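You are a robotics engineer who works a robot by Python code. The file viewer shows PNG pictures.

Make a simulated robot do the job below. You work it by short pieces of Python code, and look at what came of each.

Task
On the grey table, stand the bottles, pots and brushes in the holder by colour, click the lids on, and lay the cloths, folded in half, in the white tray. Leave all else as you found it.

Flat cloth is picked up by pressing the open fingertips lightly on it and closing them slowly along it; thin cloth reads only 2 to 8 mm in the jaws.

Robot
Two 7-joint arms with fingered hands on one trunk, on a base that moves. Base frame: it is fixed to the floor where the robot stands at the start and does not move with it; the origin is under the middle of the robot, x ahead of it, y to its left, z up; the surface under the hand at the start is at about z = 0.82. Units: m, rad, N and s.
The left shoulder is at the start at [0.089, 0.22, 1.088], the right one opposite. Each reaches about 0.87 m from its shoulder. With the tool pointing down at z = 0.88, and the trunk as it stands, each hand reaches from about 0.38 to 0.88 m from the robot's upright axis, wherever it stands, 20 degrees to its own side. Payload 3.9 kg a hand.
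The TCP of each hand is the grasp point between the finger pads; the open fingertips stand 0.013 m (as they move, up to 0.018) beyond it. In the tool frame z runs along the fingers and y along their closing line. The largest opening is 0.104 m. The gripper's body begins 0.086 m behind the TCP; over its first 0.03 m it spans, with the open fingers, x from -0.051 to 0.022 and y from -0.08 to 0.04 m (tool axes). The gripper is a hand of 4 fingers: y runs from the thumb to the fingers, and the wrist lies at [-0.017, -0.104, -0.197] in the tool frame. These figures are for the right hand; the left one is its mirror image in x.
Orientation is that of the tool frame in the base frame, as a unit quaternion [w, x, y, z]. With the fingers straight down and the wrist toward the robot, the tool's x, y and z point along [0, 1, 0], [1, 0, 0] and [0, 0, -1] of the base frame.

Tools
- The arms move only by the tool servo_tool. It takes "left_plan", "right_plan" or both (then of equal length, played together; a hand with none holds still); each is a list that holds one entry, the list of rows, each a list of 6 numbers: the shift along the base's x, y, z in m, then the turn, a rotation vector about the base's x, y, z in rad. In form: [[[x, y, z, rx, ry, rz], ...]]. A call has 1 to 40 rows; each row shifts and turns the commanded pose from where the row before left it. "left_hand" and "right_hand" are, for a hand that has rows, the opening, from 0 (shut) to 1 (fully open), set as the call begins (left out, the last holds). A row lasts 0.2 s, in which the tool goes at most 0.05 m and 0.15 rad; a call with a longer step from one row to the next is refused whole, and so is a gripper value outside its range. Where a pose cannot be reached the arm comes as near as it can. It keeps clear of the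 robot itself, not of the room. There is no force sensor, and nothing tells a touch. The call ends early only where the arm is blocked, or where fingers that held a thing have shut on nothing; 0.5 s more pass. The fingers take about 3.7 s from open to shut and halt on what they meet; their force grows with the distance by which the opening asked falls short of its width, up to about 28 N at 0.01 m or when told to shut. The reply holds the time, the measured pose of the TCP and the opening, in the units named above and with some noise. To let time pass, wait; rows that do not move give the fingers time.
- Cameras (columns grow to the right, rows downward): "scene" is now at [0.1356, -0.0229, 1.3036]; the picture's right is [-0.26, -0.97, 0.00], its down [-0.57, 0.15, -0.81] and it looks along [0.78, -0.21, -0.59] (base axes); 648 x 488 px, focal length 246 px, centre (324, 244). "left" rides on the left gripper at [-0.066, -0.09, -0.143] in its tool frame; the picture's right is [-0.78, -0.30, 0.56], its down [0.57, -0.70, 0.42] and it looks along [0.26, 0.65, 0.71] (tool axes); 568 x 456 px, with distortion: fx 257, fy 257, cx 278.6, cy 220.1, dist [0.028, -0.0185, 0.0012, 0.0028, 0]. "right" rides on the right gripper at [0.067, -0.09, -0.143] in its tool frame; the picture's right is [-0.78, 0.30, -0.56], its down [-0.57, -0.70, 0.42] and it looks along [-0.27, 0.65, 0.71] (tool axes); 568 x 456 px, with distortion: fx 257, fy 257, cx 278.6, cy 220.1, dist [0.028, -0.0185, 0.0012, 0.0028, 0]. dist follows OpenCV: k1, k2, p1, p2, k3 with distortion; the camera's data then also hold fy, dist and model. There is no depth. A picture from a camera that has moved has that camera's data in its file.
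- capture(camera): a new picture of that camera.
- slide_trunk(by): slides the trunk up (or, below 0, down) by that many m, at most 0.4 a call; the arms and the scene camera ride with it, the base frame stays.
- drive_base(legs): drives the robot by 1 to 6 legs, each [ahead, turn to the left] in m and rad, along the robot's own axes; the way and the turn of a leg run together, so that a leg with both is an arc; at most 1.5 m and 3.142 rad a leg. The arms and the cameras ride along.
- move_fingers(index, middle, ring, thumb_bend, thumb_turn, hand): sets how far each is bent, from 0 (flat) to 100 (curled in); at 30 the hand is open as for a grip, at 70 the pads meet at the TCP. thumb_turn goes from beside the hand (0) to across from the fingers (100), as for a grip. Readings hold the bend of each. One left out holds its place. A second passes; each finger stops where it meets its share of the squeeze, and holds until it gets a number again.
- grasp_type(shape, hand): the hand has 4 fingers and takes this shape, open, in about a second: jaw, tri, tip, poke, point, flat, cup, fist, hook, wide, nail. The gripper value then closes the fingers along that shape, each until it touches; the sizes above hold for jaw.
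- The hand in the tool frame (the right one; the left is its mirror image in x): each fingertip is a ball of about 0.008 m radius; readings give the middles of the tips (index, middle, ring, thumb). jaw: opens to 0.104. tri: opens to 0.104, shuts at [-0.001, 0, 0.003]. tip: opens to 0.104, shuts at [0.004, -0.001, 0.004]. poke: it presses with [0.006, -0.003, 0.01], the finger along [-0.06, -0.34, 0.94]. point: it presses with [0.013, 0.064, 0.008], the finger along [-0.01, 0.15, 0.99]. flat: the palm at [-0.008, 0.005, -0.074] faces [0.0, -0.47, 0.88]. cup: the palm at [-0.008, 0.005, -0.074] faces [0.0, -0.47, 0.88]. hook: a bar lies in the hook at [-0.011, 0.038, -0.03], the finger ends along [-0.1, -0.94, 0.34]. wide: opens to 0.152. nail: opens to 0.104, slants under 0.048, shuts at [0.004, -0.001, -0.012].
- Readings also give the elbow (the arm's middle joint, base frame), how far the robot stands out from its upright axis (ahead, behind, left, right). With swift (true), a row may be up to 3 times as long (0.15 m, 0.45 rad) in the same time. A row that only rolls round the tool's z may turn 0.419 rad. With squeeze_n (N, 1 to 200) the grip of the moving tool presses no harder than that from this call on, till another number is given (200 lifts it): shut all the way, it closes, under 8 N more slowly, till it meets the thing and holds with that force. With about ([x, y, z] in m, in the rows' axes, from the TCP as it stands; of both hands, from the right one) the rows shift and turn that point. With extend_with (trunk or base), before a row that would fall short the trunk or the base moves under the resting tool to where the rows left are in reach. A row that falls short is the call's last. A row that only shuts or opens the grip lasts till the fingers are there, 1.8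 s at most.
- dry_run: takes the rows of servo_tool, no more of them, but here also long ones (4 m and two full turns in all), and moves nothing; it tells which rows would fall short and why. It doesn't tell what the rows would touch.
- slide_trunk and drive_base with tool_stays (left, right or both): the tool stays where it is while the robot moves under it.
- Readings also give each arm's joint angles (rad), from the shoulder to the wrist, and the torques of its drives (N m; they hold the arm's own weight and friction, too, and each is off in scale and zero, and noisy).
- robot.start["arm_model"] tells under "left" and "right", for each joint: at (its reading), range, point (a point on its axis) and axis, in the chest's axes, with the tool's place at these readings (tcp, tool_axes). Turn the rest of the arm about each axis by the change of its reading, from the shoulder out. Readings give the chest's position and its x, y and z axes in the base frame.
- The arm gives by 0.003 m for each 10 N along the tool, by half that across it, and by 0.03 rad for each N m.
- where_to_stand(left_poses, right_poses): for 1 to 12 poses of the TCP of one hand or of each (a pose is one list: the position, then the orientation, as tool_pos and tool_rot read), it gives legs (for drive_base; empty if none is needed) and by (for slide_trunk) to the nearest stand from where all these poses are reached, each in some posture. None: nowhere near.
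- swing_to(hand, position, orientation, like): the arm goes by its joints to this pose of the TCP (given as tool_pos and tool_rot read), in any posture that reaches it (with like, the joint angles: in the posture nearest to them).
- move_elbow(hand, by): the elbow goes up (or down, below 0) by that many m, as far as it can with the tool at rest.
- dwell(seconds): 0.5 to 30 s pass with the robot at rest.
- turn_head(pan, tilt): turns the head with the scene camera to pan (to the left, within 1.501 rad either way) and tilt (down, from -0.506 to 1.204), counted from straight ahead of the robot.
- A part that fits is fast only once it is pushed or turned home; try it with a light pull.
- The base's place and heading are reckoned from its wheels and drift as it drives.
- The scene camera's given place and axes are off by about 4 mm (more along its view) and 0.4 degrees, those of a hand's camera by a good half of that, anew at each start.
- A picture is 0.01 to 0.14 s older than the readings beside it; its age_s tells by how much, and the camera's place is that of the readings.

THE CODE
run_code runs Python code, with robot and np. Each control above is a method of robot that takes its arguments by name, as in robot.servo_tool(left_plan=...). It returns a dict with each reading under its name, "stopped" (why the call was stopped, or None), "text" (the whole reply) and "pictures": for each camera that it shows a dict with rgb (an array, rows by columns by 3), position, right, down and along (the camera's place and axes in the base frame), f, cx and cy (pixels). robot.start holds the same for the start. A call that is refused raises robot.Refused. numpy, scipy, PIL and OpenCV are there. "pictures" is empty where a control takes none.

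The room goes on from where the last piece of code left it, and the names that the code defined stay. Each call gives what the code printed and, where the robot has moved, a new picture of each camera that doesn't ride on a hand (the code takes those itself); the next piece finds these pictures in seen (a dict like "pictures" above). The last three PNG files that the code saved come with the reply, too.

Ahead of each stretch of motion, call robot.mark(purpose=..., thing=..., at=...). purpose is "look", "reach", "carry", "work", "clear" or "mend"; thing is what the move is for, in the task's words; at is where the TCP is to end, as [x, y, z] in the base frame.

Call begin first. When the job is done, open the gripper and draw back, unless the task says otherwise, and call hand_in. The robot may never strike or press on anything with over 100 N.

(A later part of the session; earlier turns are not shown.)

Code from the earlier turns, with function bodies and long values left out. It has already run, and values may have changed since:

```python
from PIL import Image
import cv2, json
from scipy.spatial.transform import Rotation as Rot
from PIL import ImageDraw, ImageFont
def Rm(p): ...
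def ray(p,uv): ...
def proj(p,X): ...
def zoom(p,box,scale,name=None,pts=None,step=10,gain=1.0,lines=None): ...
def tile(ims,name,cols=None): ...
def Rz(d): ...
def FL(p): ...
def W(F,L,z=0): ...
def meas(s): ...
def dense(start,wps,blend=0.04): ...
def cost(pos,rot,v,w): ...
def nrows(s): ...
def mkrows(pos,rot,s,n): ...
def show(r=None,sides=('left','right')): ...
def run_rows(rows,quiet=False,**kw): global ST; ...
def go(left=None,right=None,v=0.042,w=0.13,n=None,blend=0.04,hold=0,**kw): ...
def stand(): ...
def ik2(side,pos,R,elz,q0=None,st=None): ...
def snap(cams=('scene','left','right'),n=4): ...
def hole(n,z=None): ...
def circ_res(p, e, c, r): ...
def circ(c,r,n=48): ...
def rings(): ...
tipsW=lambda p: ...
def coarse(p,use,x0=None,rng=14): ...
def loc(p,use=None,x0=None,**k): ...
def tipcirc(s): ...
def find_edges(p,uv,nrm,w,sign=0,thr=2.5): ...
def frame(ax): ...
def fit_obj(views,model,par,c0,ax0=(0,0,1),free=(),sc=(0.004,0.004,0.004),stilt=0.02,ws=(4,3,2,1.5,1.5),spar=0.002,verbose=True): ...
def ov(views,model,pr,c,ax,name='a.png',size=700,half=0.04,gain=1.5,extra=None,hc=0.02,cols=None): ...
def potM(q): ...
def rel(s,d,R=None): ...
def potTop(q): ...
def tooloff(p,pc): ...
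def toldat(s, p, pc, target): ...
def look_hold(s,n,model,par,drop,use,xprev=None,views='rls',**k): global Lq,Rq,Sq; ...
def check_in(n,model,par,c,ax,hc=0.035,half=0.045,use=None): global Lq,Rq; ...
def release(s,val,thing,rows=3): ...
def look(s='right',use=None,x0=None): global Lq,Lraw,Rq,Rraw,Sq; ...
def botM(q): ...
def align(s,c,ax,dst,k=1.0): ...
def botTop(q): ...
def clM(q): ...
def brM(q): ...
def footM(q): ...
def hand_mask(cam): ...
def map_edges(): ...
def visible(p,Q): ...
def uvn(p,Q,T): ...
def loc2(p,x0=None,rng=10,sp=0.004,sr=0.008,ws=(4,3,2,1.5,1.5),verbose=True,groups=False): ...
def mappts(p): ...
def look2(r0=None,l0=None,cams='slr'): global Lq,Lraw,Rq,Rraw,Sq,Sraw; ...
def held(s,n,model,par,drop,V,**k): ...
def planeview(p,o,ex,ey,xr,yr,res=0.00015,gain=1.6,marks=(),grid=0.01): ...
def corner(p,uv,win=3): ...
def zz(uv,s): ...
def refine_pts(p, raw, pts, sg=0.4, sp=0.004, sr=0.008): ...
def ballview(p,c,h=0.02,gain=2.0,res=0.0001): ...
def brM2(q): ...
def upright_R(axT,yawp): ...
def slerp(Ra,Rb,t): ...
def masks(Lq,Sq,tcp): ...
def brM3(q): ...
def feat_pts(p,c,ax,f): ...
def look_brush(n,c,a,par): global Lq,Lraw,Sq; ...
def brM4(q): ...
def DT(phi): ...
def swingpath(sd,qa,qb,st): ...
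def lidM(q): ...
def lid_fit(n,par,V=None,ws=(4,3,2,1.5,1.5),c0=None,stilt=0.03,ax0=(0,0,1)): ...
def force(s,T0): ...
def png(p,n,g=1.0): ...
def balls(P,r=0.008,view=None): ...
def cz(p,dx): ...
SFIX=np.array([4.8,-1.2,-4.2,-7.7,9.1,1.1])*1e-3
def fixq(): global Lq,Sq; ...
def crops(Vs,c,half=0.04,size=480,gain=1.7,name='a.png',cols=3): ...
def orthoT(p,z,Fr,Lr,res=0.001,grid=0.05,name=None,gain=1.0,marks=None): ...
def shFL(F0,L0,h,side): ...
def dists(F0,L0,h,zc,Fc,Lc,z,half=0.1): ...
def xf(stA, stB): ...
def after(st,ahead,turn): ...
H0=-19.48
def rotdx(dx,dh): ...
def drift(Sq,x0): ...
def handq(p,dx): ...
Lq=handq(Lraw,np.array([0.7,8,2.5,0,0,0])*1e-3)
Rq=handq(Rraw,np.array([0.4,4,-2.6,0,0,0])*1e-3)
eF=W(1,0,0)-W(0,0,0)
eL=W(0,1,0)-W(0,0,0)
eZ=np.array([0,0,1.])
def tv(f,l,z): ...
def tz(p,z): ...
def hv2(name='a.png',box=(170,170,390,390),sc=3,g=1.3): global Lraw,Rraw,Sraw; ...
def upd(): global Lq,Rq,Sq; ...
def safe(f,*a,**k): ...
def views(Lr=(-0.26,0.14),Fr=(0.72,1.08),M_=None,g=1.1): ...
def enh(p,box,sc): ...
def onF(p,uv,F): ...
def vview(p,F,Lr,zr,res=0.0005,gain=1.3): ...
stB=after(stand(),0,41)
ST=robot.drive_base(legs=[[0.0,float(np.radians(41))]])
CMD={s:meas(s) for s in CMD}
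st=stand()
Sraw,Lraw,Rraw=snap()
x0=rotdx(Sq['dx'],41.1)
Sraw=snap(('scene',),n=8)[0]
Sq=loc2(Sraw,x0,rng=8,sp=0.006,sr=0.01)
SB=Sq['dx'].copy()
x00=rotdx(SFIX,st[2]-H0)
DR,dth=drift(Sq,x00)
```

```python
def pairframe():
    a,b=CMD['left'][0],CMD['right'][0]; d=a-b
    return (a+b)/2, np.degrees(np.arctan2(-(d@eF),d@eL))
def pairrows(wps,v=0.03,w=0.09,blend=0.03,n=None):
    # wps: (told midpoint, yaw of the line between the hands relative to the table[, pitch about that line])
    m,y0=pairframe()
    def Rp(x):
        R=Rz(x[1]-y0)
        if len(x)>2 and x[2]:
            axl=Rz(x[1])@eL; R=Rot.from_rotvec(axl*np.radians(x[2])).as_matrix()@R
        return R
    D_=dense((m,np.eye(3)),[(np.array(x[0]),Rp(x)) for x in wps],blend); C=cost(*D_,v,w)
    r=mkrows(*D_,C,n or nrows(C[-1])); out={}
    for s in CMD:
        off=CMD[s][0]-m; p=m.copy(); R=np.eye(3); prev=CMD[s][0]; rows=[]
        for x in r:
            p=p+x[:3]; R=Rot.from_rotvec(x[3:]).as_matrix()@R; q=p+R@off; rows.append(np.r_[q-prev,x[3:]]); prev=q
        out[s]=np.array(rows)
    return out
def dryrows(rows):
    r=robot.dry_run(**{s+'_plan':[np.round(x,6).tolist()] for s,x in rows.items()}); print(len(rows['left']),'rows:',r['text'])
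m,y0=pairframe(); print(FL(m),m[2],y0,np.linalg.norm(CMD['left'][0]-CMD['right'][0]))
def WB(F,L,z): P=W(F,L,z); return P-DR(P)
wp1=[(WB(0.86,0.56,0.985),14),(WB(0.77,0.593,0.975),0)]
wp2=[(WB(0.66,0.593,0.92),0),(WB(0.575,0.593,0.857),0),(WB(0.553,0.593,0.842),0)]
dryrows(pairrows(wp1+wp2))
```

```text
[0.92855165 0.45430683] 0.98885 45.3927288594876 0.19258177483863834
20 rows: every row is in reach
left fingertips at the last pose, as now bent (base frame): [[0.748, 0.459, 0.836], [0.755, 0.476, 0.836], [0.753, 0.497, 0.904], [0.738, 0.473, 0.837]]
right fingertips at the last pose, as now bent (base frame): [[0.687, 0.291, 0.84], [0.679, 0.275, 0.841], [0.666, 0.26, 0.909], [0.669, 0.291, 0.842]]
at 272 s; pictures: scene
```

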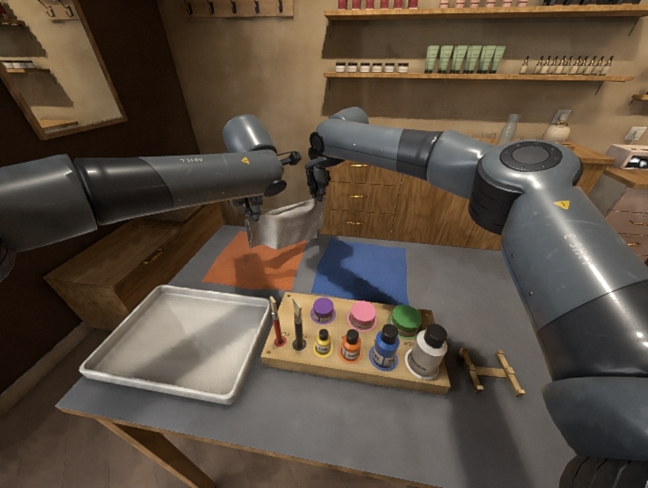

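```python
robot.mark(purpose='carry',thing='white cloth',at=(wp2[-1][0]-0.096*eL).tolist())
safe(run_rows,pairrows(wp1))
for s in CMD: print(s,FL(np.array(ST[s+'_elbow'])).round(3),ST[s+'_elbow'][2])
def snapB(n=4):
    global Sraw,Lraw,Rraw,Sq,Lq,Rq
    Sraw,Lraw,Rraw=snap(n=n); Sq=cz(Sraw,SB)|{'dx':SB}
    Lq=handq(Lraw,np.array([0.7,8,2.5,0,0,0])*1e-3); Rq=handq(Rraw,np.array([0.4,4,-2.6,0,0,0])*1e-3)
def both(name='a.png',g=1.1): tile([zoom(p,(0,0,568,456),2,gain=g,step=40).resize((852,684)) for p in (Lraw,Rraw)],name)
snapB(); both()
zoom(Sraw,(60,170,330,420),4,name='b.png',gain=1.3,step=20)
```

```text
left [0.951  0.3963 0.9729] err mm [-0.2  0.3  0. ] rot [0.001 0.005 0.002] gap 0.0 q [ 1.62  1.2  -1.48  1.6   1.65 -0.88  0.31] elbow [0.53 0.58 1.17]
right [0.8878 0.215  0.9767] err mm [ 0.4  0.7 -0.4] rot [0.001 0.    0.002] gap 0.001 q [ 2.1   0.65 -1.83  1.7   1.49 -1.33  1.93] elbow [ 0.63 -0.06  1.26]
t 275.0 stopped None chest z 1.0763
left [0.309 0.728] 1.1712
right [0.612 0.147] 1.2561
at 276 s; pictures: scene, a.png, b.png
```

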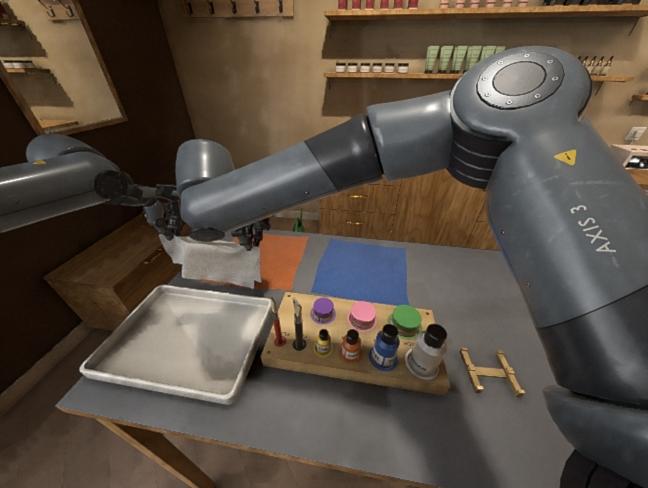

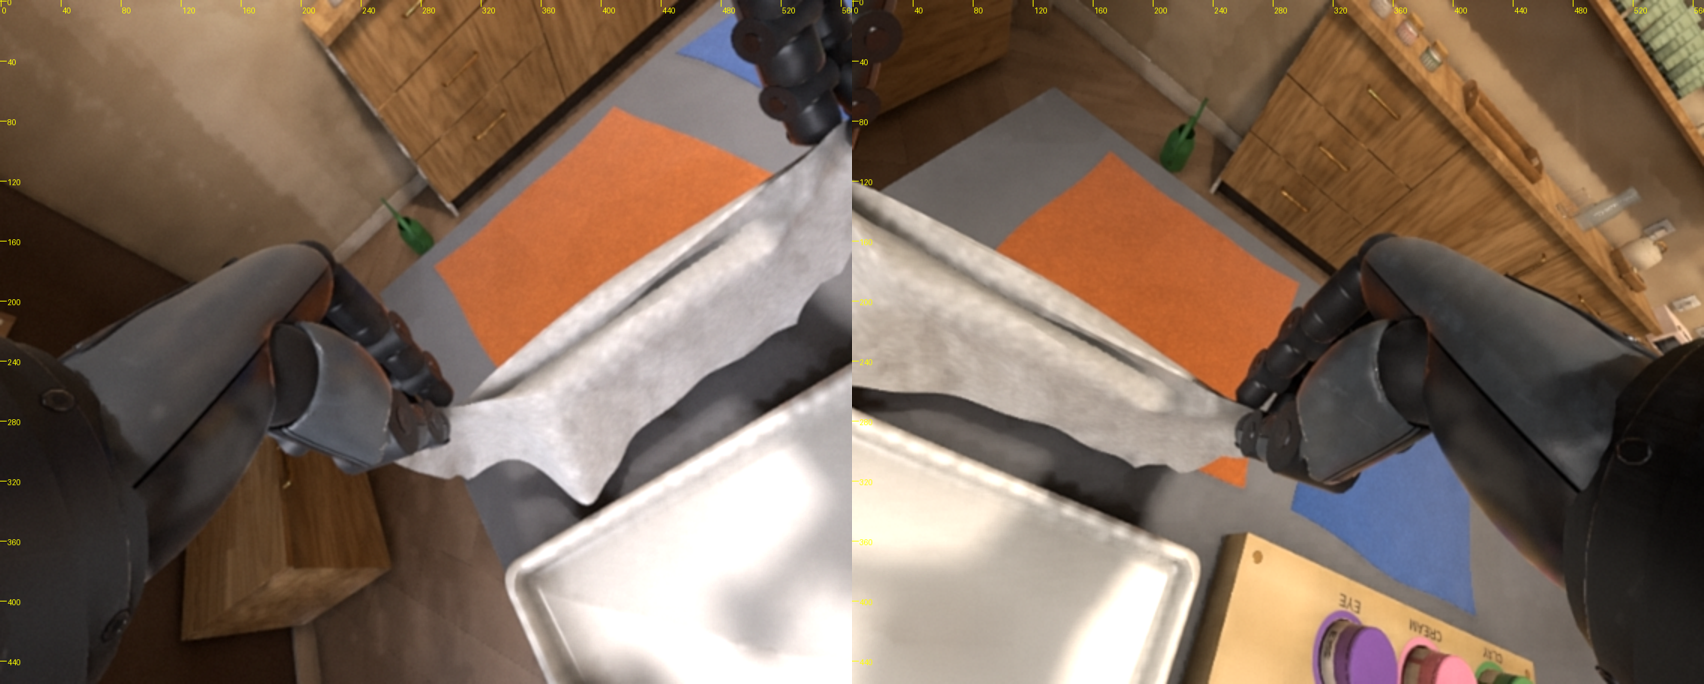

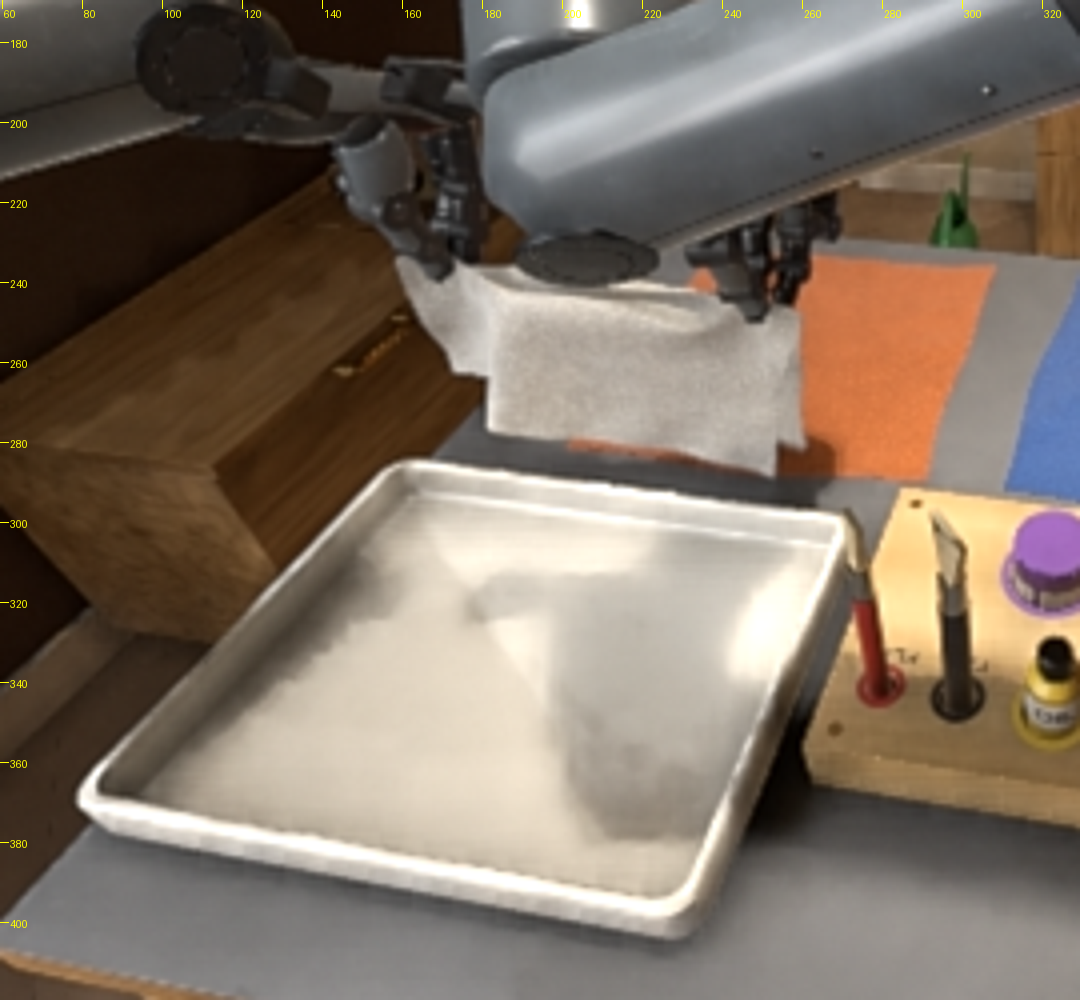

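```python
wp2=[(WB(0.73,0.593,0.925),0),(WB(0.65,0.593,0.885),0),(WB(0.575,0.593,0.853),0),(WB(0.553,0.593,0.842),0)]
safe(run_rows,pairrows(wp2,v=0.018))
for s in CMD: print(s,FL(np.array(ST[s+'_elbow'])).round(3),ST[s+'_elbow'][2])
snapB(); both()
zoom(Sraw,(60,230,330,440),4,name='b.png',gain=1.3,step=20)
def trayviews(name='c.png',z=0.82,g=1.1): tile([orthoT(v,z,(0.47,0.78),(0.42,0.78),0.0006,gain=g) for v in (Sq,Lq,Rq)],name)
trayviews()
```

```text
left [0.7452 0.4667 0.8403] err mm [-0.9 -0.2  0.5] rot [0.    0.002 0.005] gap 0.0 q [ 1.27  1.85 -1.61  2.37  1.18 -0.52  0.55] elbow [0.36 0.66 1.17]
right [0.6819 0.2865 0.8438] err mm [-0.4  1.3 -0.3] rot [ 0.002 -0.001  0.002] gap 0.001 q [ 2.08  0.35 -1.81  2.08  1.42 -1.42  2.61] elbow [0.63 0.02 1.23]
t 279.8 stopped None chest z 1.0772
left [0.118 0.739] 1.1651
right [0.588 0.227] 1.2319
at 280 s; pictures: scene, a.png, b.png, c.png
```

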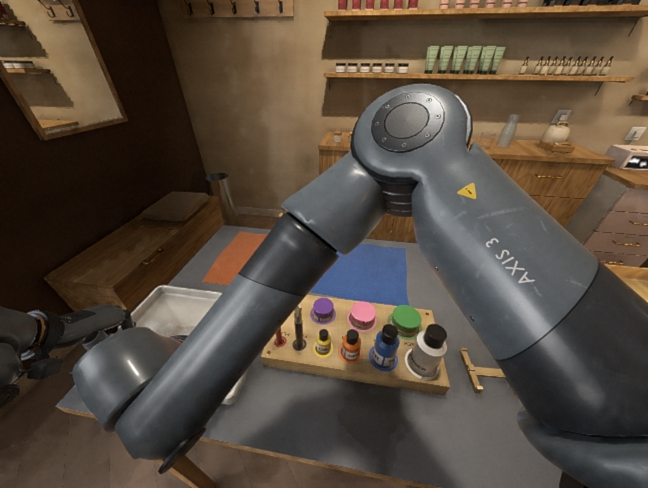

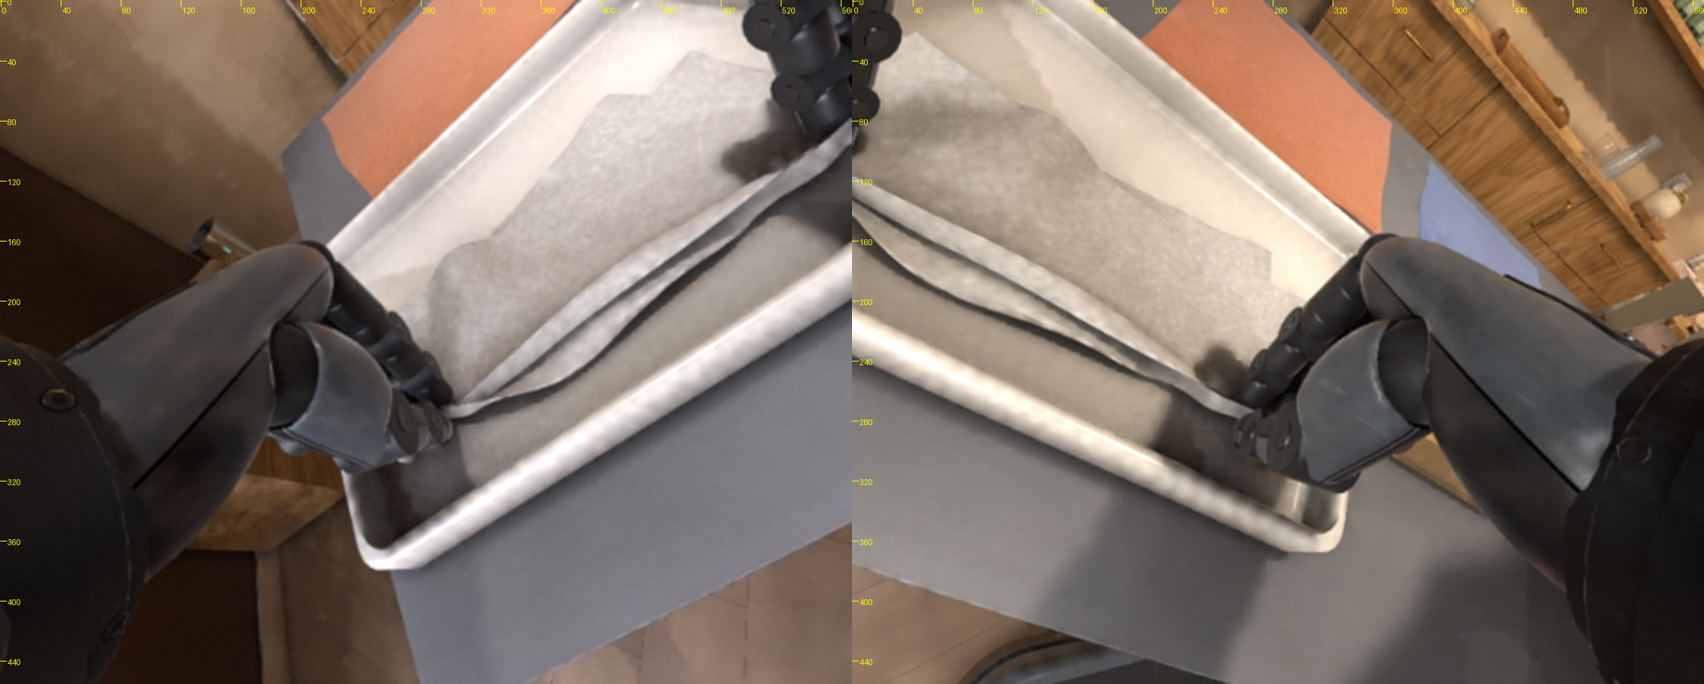

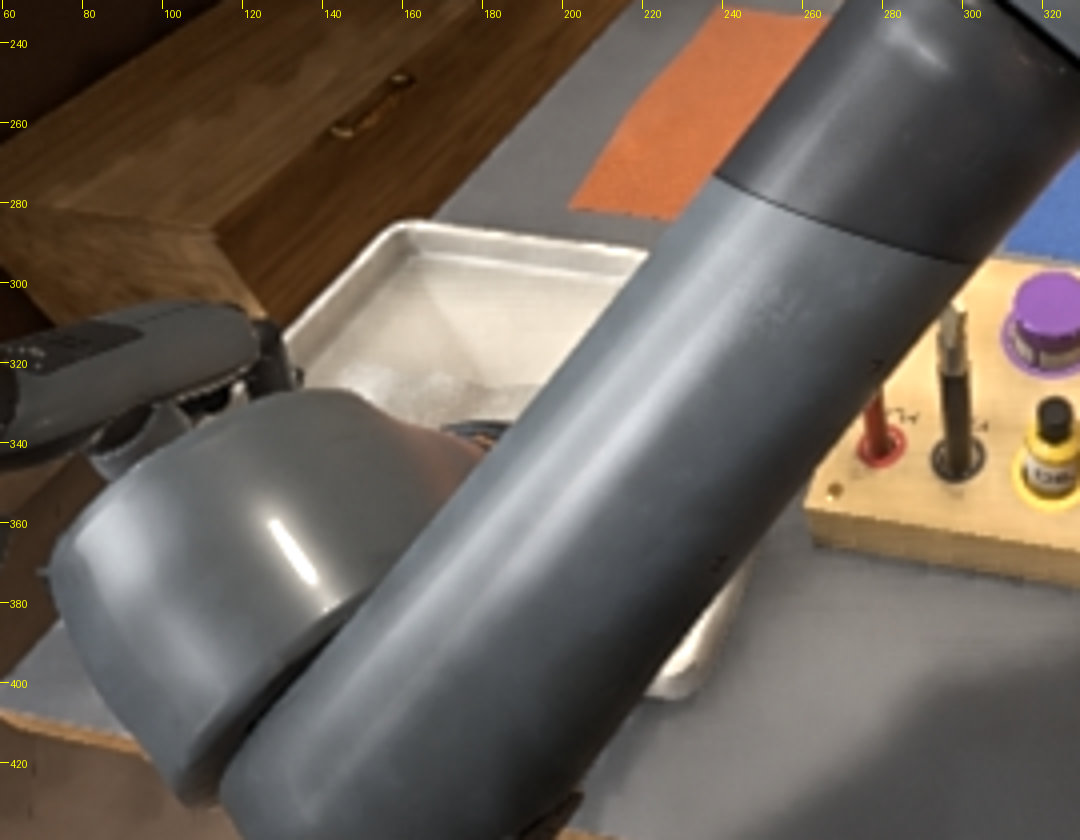

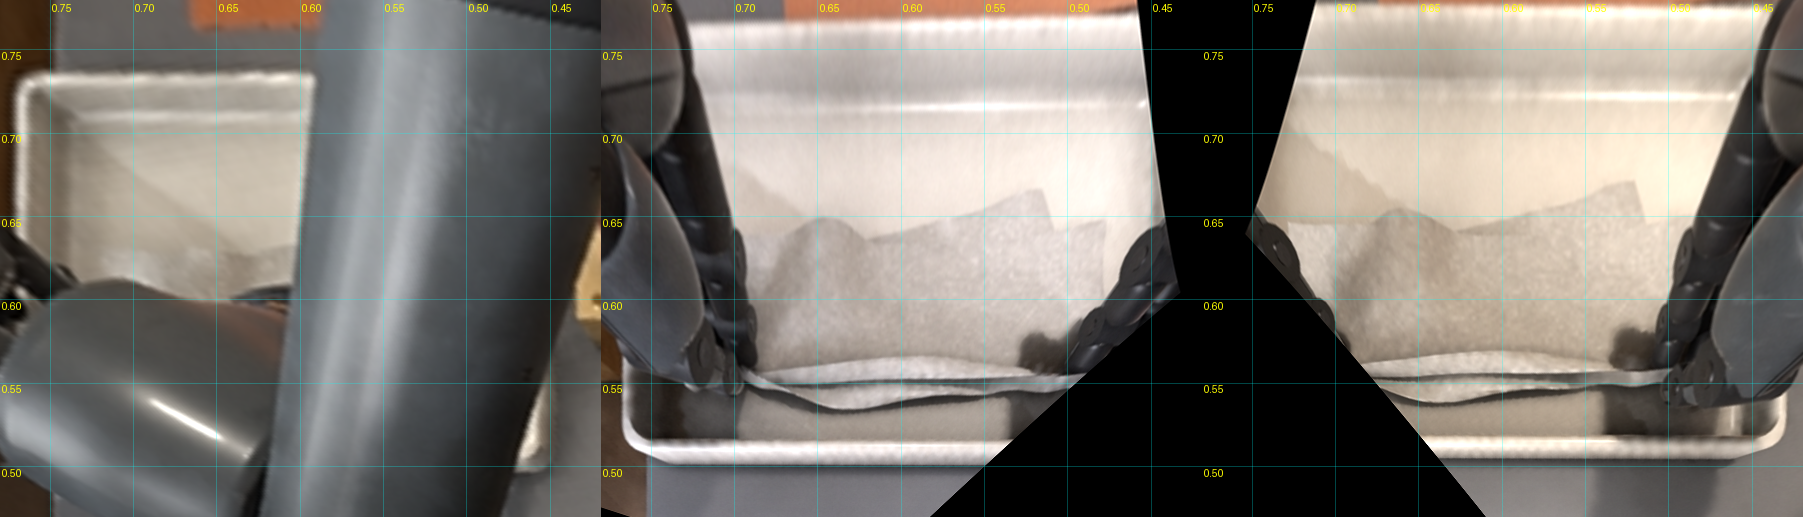

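```python
robot.mark(purpose='clear',thing='white cloth',at=(CMD['right'][0]+tv(0.06,0,0.04)).tolist())
safe(run_rows,{s:np.array([[0,0,-0.002,0,0,0],[0,0,-0.002,0,0,0],[0,0,0,0,0,0]]) for s in CMD},left_hand=0.25,right_hand=0.25,quiet=True)
safe(go,left=[rel('left',[0,0,0.035]),rel('left',tv(0.065,0,0.045))],right=[rel('right',[0,0,0.035]),rel('right',tv(0.065,0,0.045))],v=0.02,blend=0.015,left_hand=0.42,right_hand=0.42)
snapB(); both(); trayviews()
```

```text
left [0.8073 0.446  0.881 ] err mm [-0.1  0.7  0.1] rot [0.005 0.002 0.005] gap 0.0448 q [ 1.44  1.67 -1.58  2.2   1.36 -0.65  0.51] elbow [0.41 0.65 1.16]
right [0.7437 0.2644 0.8853] err mm [0.1 0.7 0.1] rot [0.002 0.001 0.005] gap 0.04 q [ 2.09  0.51 -1.82  2.04  1.43 -1.39  2.41] elbow [ 0.63 -0.02  1.25]
t 282.7 stopped None chest z 1.0764
at 283 s; pictures: scene, a.png, c.png
```

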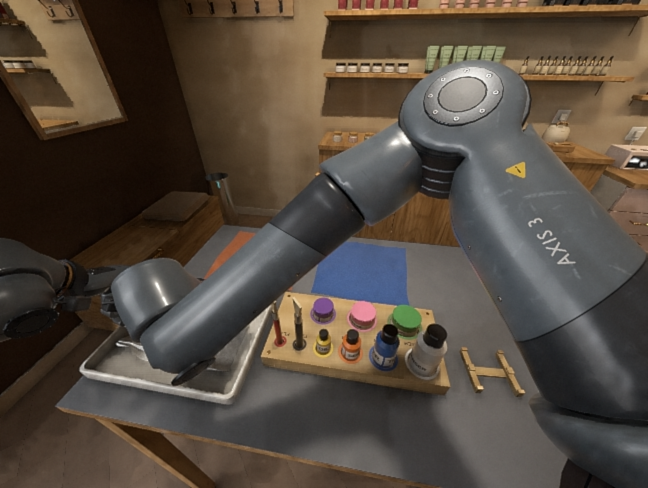

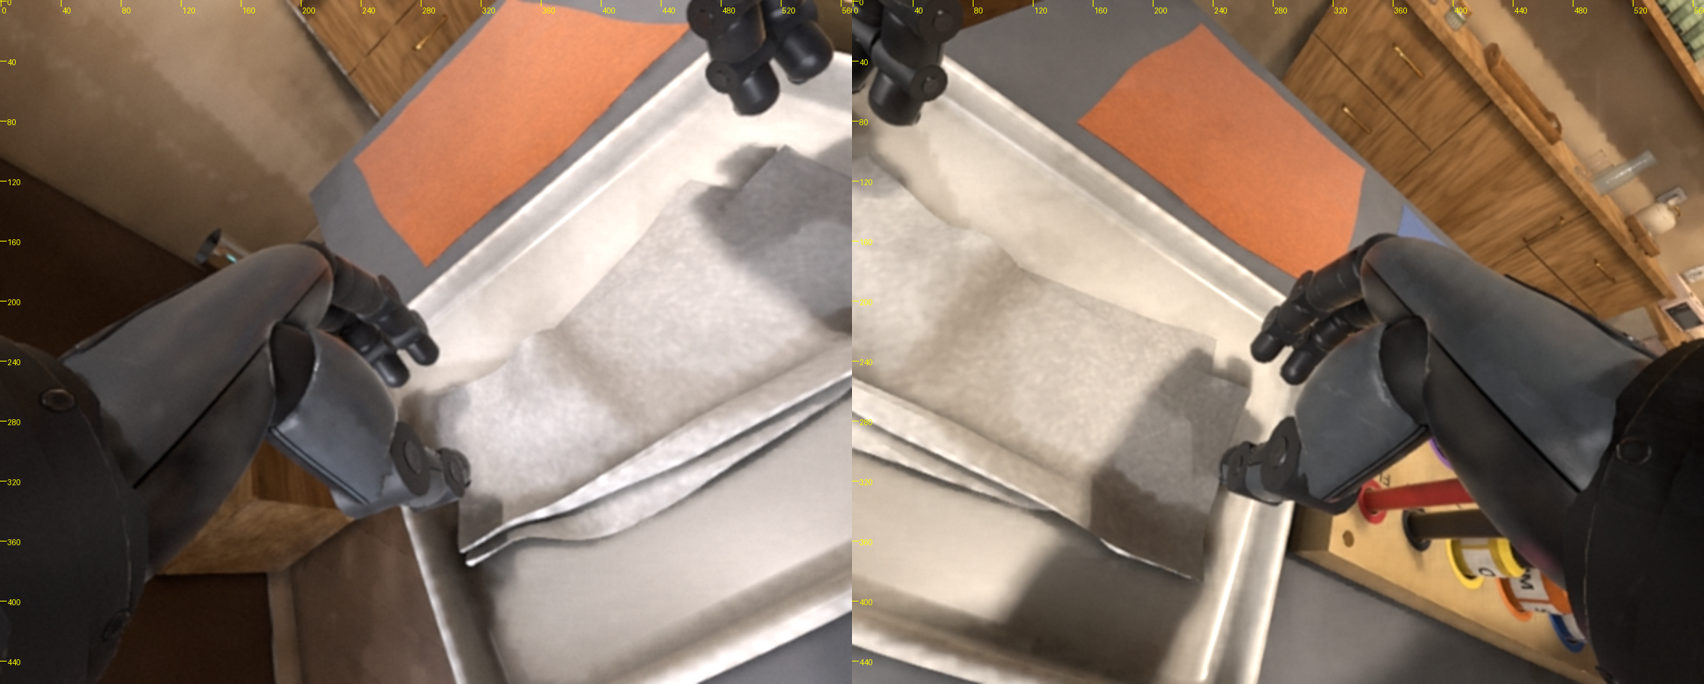

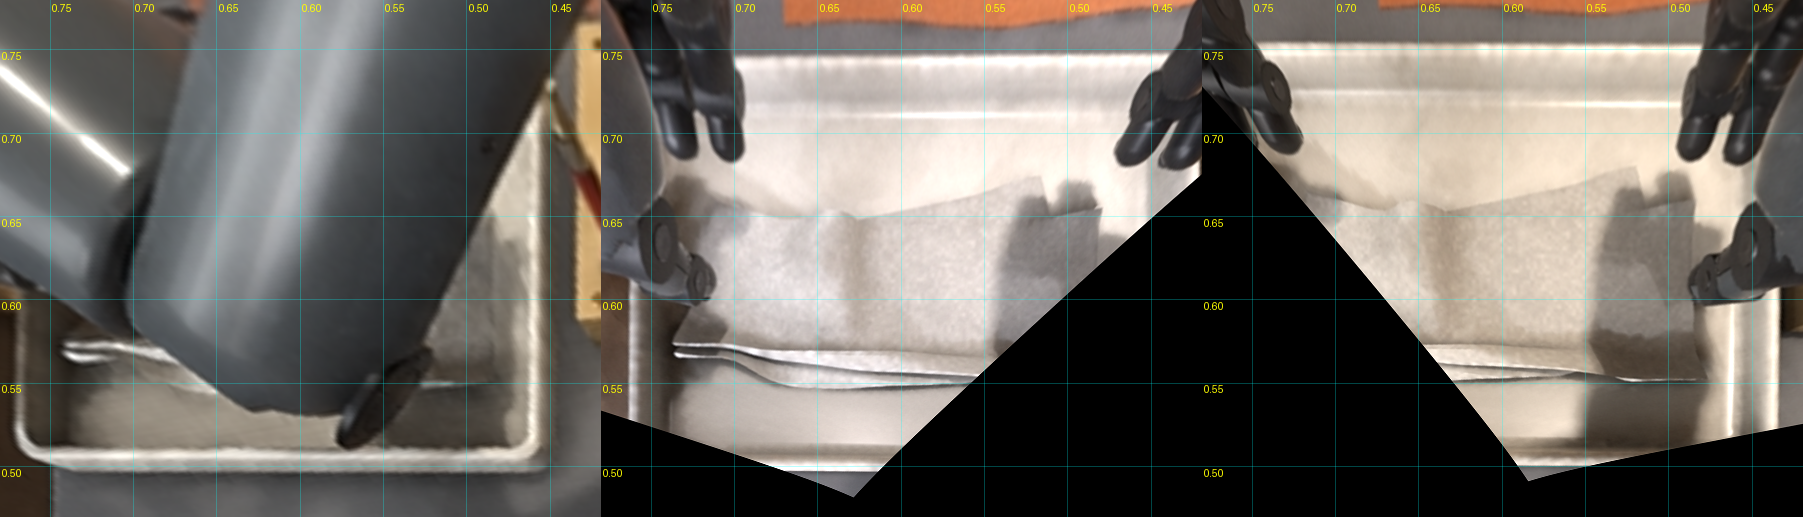

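```python
snapB(n=10)
def enh2(p,box,sc,k=2.2,pts=None):
    im=np.asarray(p['rgb'],np.float32); lg=np.log(im+8); bl=cv2.GaussianBlur(lg,(0,0),14); o=np.clip(150*np.exp((lg-bl)*k),0,255); q=dict(p); q['rgb']=o; return zoom(q,box,sc,step=20,pts=pts)
tile([enh2(Lraw,(255,200,455,400),4),enh2(Rraw,(100,200,300,400),4)],'a.png')
tile([enh2(Lraw,(368,90,568,380),3),enh2(Rraw,(0,90,200,380),3),enh2(Sraw,(100,320,250,410),4)],'b.png')
```

```text
at 283 s; pictures: a.png, b.png
```

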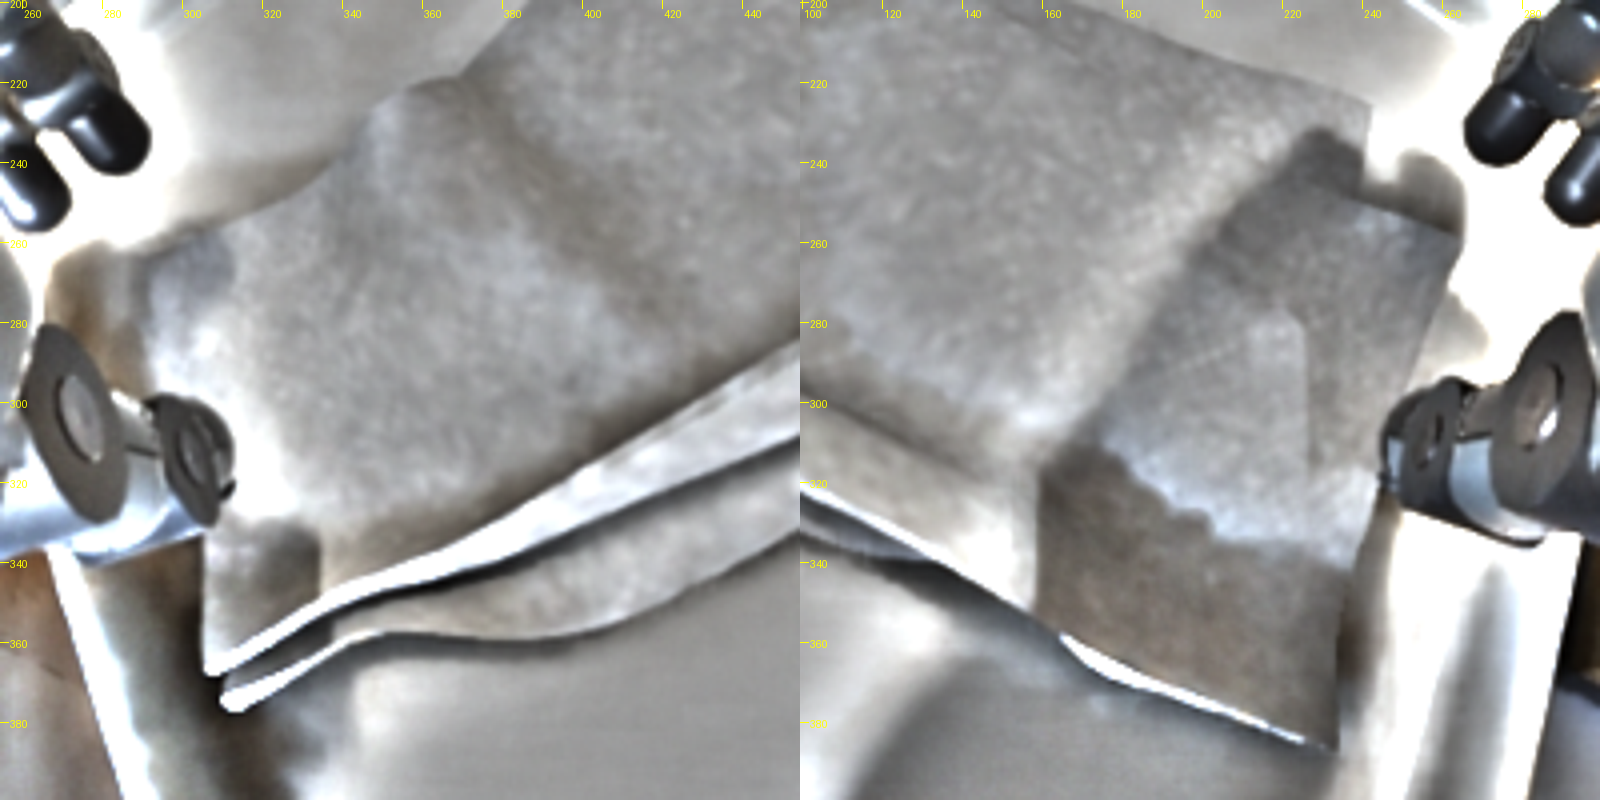

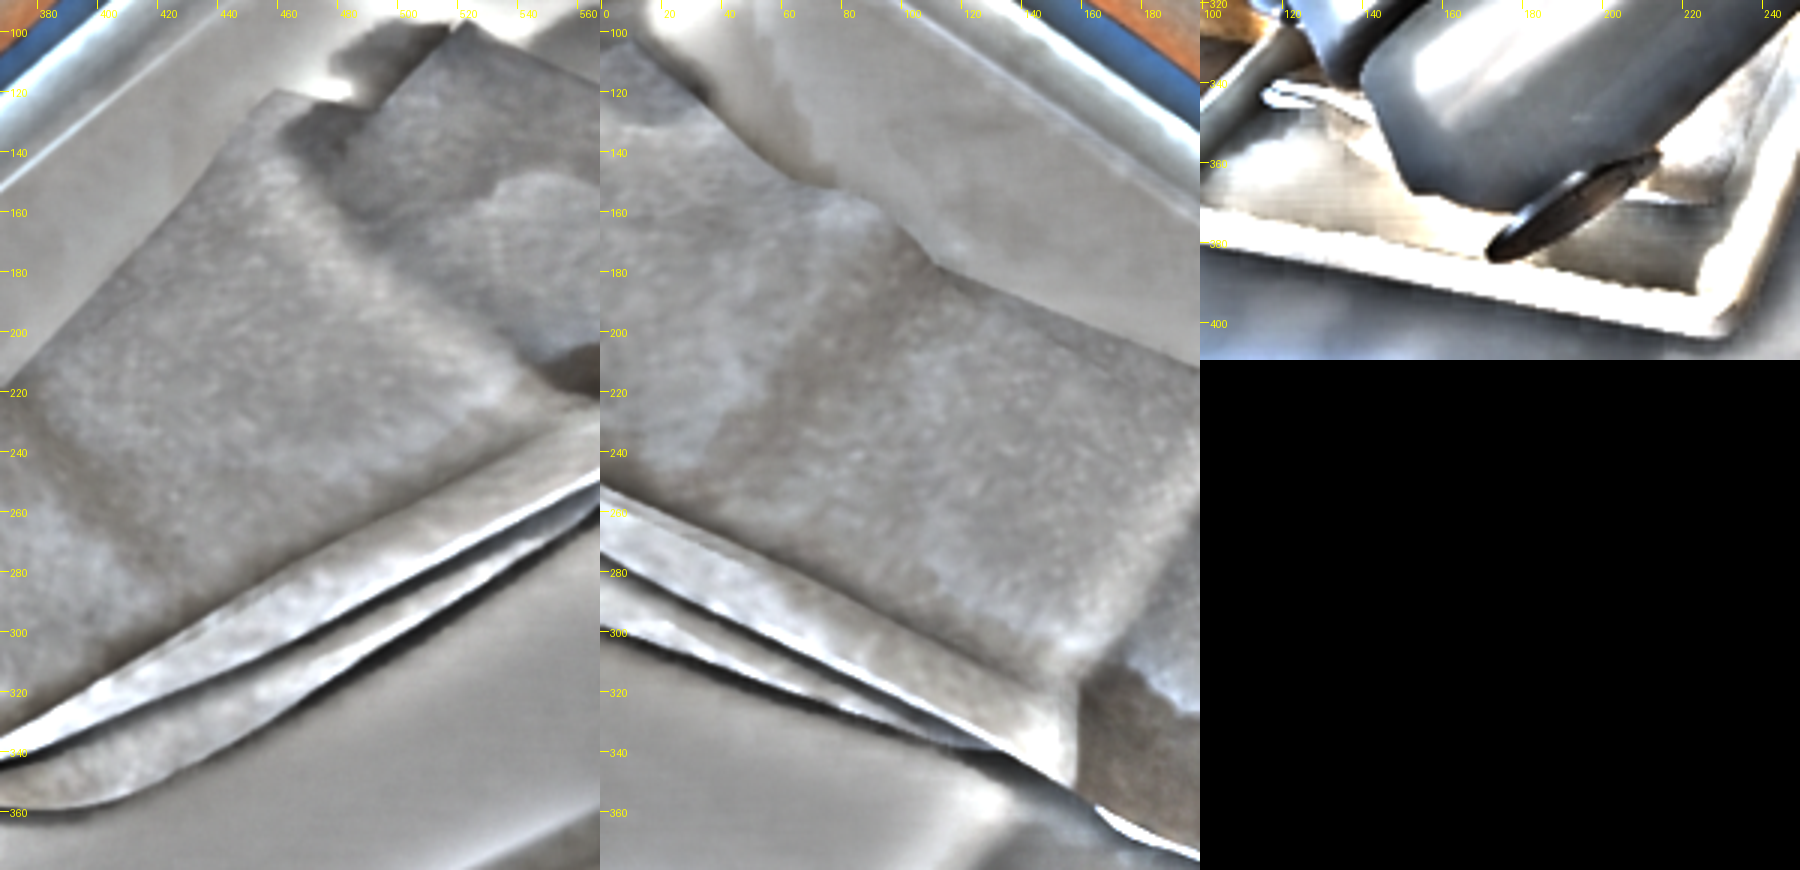

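```python
def T3(*obs):
    A=np.zeros((3,3)); b=np.zeros(3); ds=[]
    for p,uv in obs:
        d=ray(p,np.array(uv,float)); d=d/np.linalg.norm(d); Mx=np.eye(3)-np.outer(d,d); A+=Mx; b+=Mx@p['position']; ds.append((p,d))
    P=np.linalg.solve(A,b); e=[np.linalg.norm(np.cross(P-p['position'],d)) for p,d in ds]
    return np.r_[FL(P),P[2],max(e)].round(4)
print('top ridge L end',T3((Lq,(307,367)),(Sq,(118,341))))
print('near ridge L end',T3((Lq,(312,376)),(Sq,(116.5,345))))
print('ridge R end',T3((Rq,(233,387)),(Sq,(228,370))))
print('top corner R',T3((Rq,(264.5,259)),(Lq,(523,97))))
print('bottom corner R',T3((Rq,(242,226)),(Lq,(459,119.5))))
print('flute foot',T3((Rq,(112,178)),(Lq,(370,218))))
for s in CMD: print(s,FL(meas(s)[0]).round(4),meas(s)[0][2], FL(meas(s)[0]+tooloff(*((Lraw,Lq) if s=='left' else (Rraw,Rq)))).round(4))
tile([enh2(Sraw,(105,330,165,370),12,k=1.3),enh2(Sraw,(190,330,250,385),12,k=1.3)],'a.png')
```

```text
top ridge L end [0.5713 0.7344 0.8256 0.0015]
near ridge L end [0.566  0.7366 0.8187 0.0015]
ridge R end [0.5509 0.4816 0.8272 0.0015]
top corner R [0.6442 0.4954 0.8413 0.0025]
bottom corner R [0.6671 0.5244 0.8343 0.0023]
flute foot [0.6375 0.6264 0.8424 0.0025]
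left [0.6138 0.6884] 0.881 [0.6192 0.6977]
right [0.614 0.496] 0.8853 [0.6189 0.5008]
at 283 s; pictures: a.png
```

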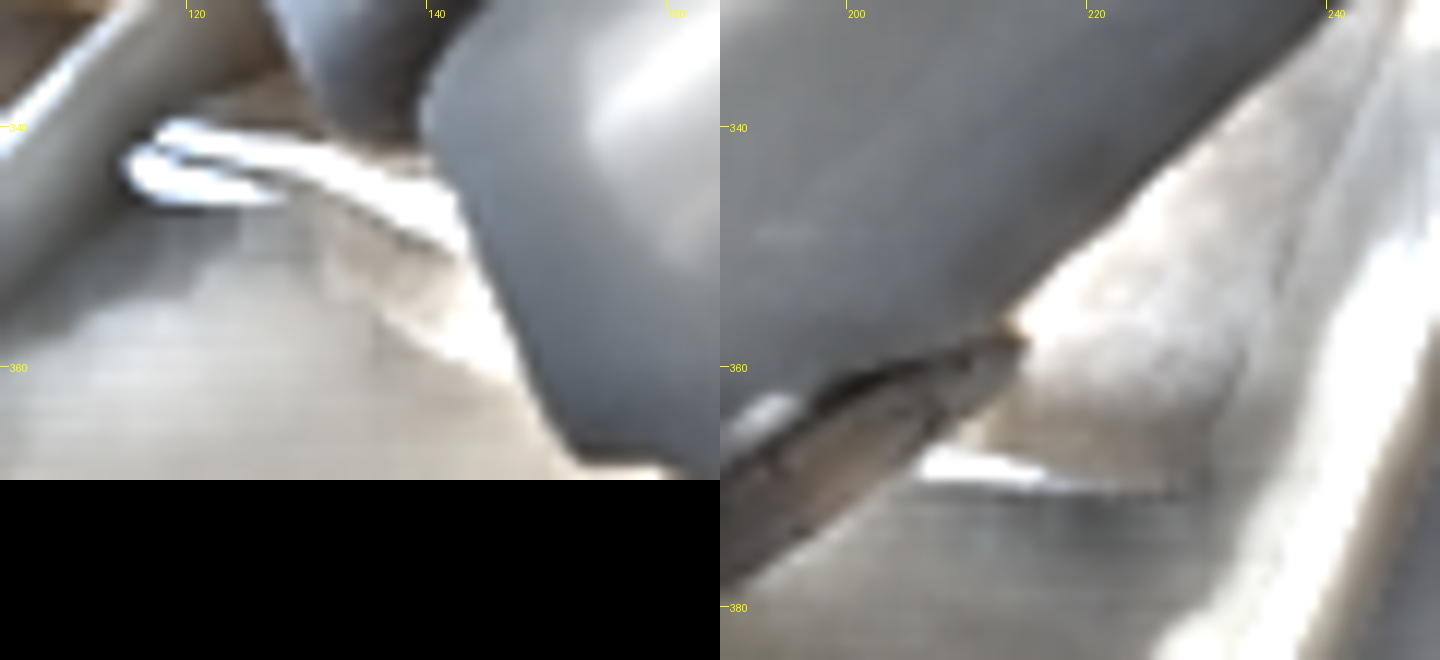

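```python
OR=np.array([W(0.769,0.671,0.815),W(0.779,0.423,0.815),W(1.028,0.428,0.815),W(1.022,0.677,0.815)])
def rect(F0,F1,L0,L1,z,n=25):
    t=np.linspace(0,1,n); return np.array([W(F0+(F1-F0)*a,L,z) for L in (L0,L1) for a in t]+[W(F,L0+(L1-L0)*a,z) for F in (F0,F1) for a in t])
TP=np.r_[OR,rect(0.498,0.724,0.449,0.754,0.837),rect(0.51,0.711,0.463,0.739,0.817),[W(1.05,l,0.8136) for l in np.linspace(0.2,0.752,12)]]
Rq2=loc2(Rraw,Rq['dx'],rng=5)
def vis(p,P): d=(P-p['position']); return P[(d@Rm(p)[2])/np.linalg.norm(d,axis=1)>0.55]
zoom(Lq,(150,0,568,456),2,name='a.png',pts=vis(Lq,TP),gain=0.85,step=20); zoom(Rq2,(0,0,420,456),2,name='b.png',pts=vis(Rq2,TP),gain=0.85,step=20)
```

```text
right corr mm [ 5.2 -3.  -9.9] mrad [ 5.5  5.4 -1.3] inl 52/93/110 med 0.31
at 283 s; pictures: a.png, b.png
```

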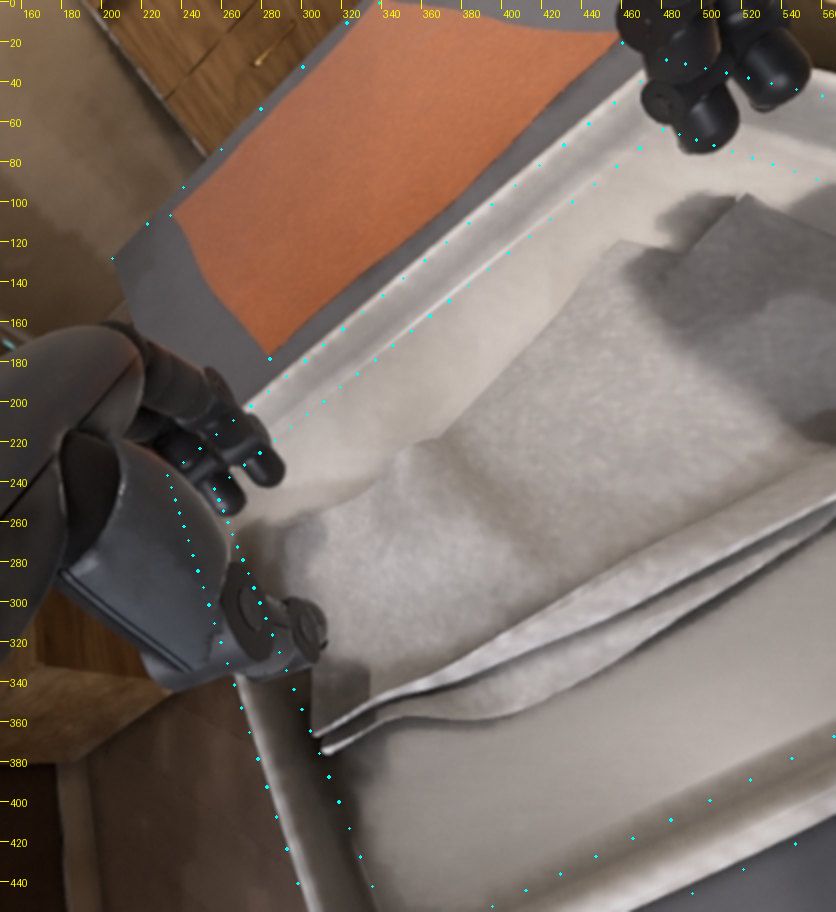

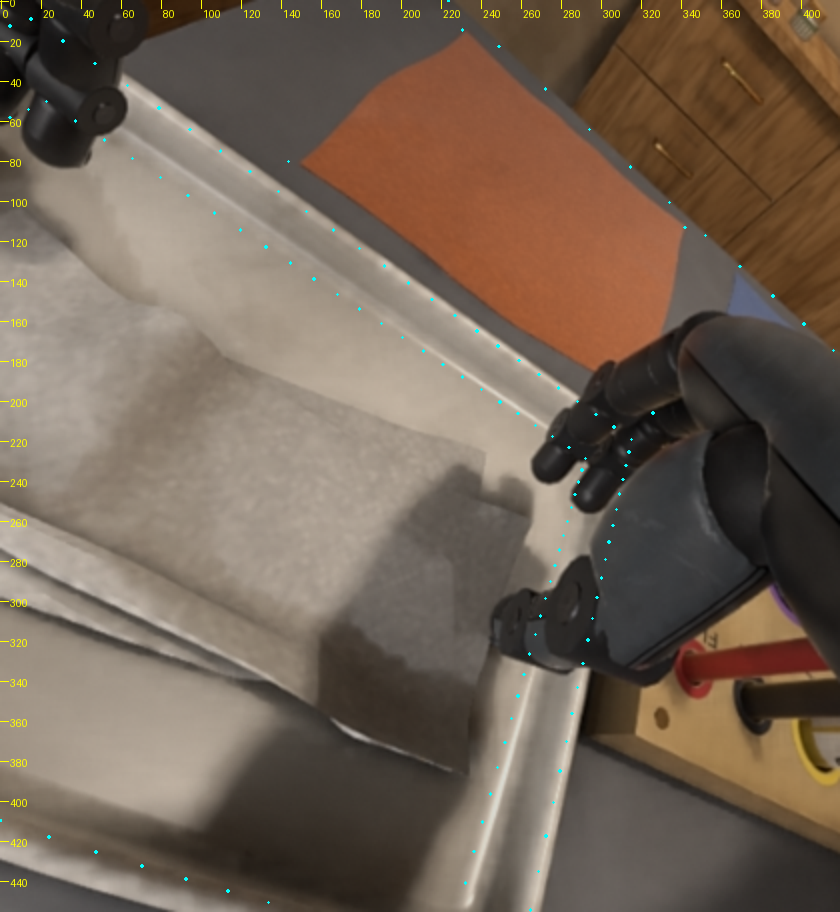

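```python
L1,R1=Lraw,Rraw
robot.mark(purpose='mend',thing='white cloth',at=(CMD['right'][0]+tv(-0.062,0.004,-0.045)).tolist())
safe(go,left=[rel('left',tv(-0.052,0,-0.012))],right=[rel('right',tv(-0.062,0.004,-0.012))],v=0.025,left_hand=0.3,right_hand=0.3)
snapB(n=10); L2,R2=Lraw,Rraw
tile([enh2(Lraw,(250,160,470,360),4,k=1.6),enh2(Rraw,(90,160,310,360),4,k=1.6)],'a.png'); both('b.png')
```

```text
left [0.7581 0.4626 0.8682] err mm [-0.3  0.  -0.7] rot [0.002 0.003 0.005] gap 0.0317 q [ 1.37  1.84 -1.6   2.35  1.31 -0.59  0.5 ] elbow [0.36 0.66 1.17]
right [0.6863 0.2886 0.8733] err mm [-0.1  0.6  0.1] rot [ 0.003 -0.     0.005] gap 0.0307 q [ 2.12  0.4  -1.76  2.08  1.47 -1.44  2.56] elbow [0.62 0.01 1.25]
t 284.2 stopped None chest z 1.0768
at 284 s; pictures: scene, a.png, b.png
```

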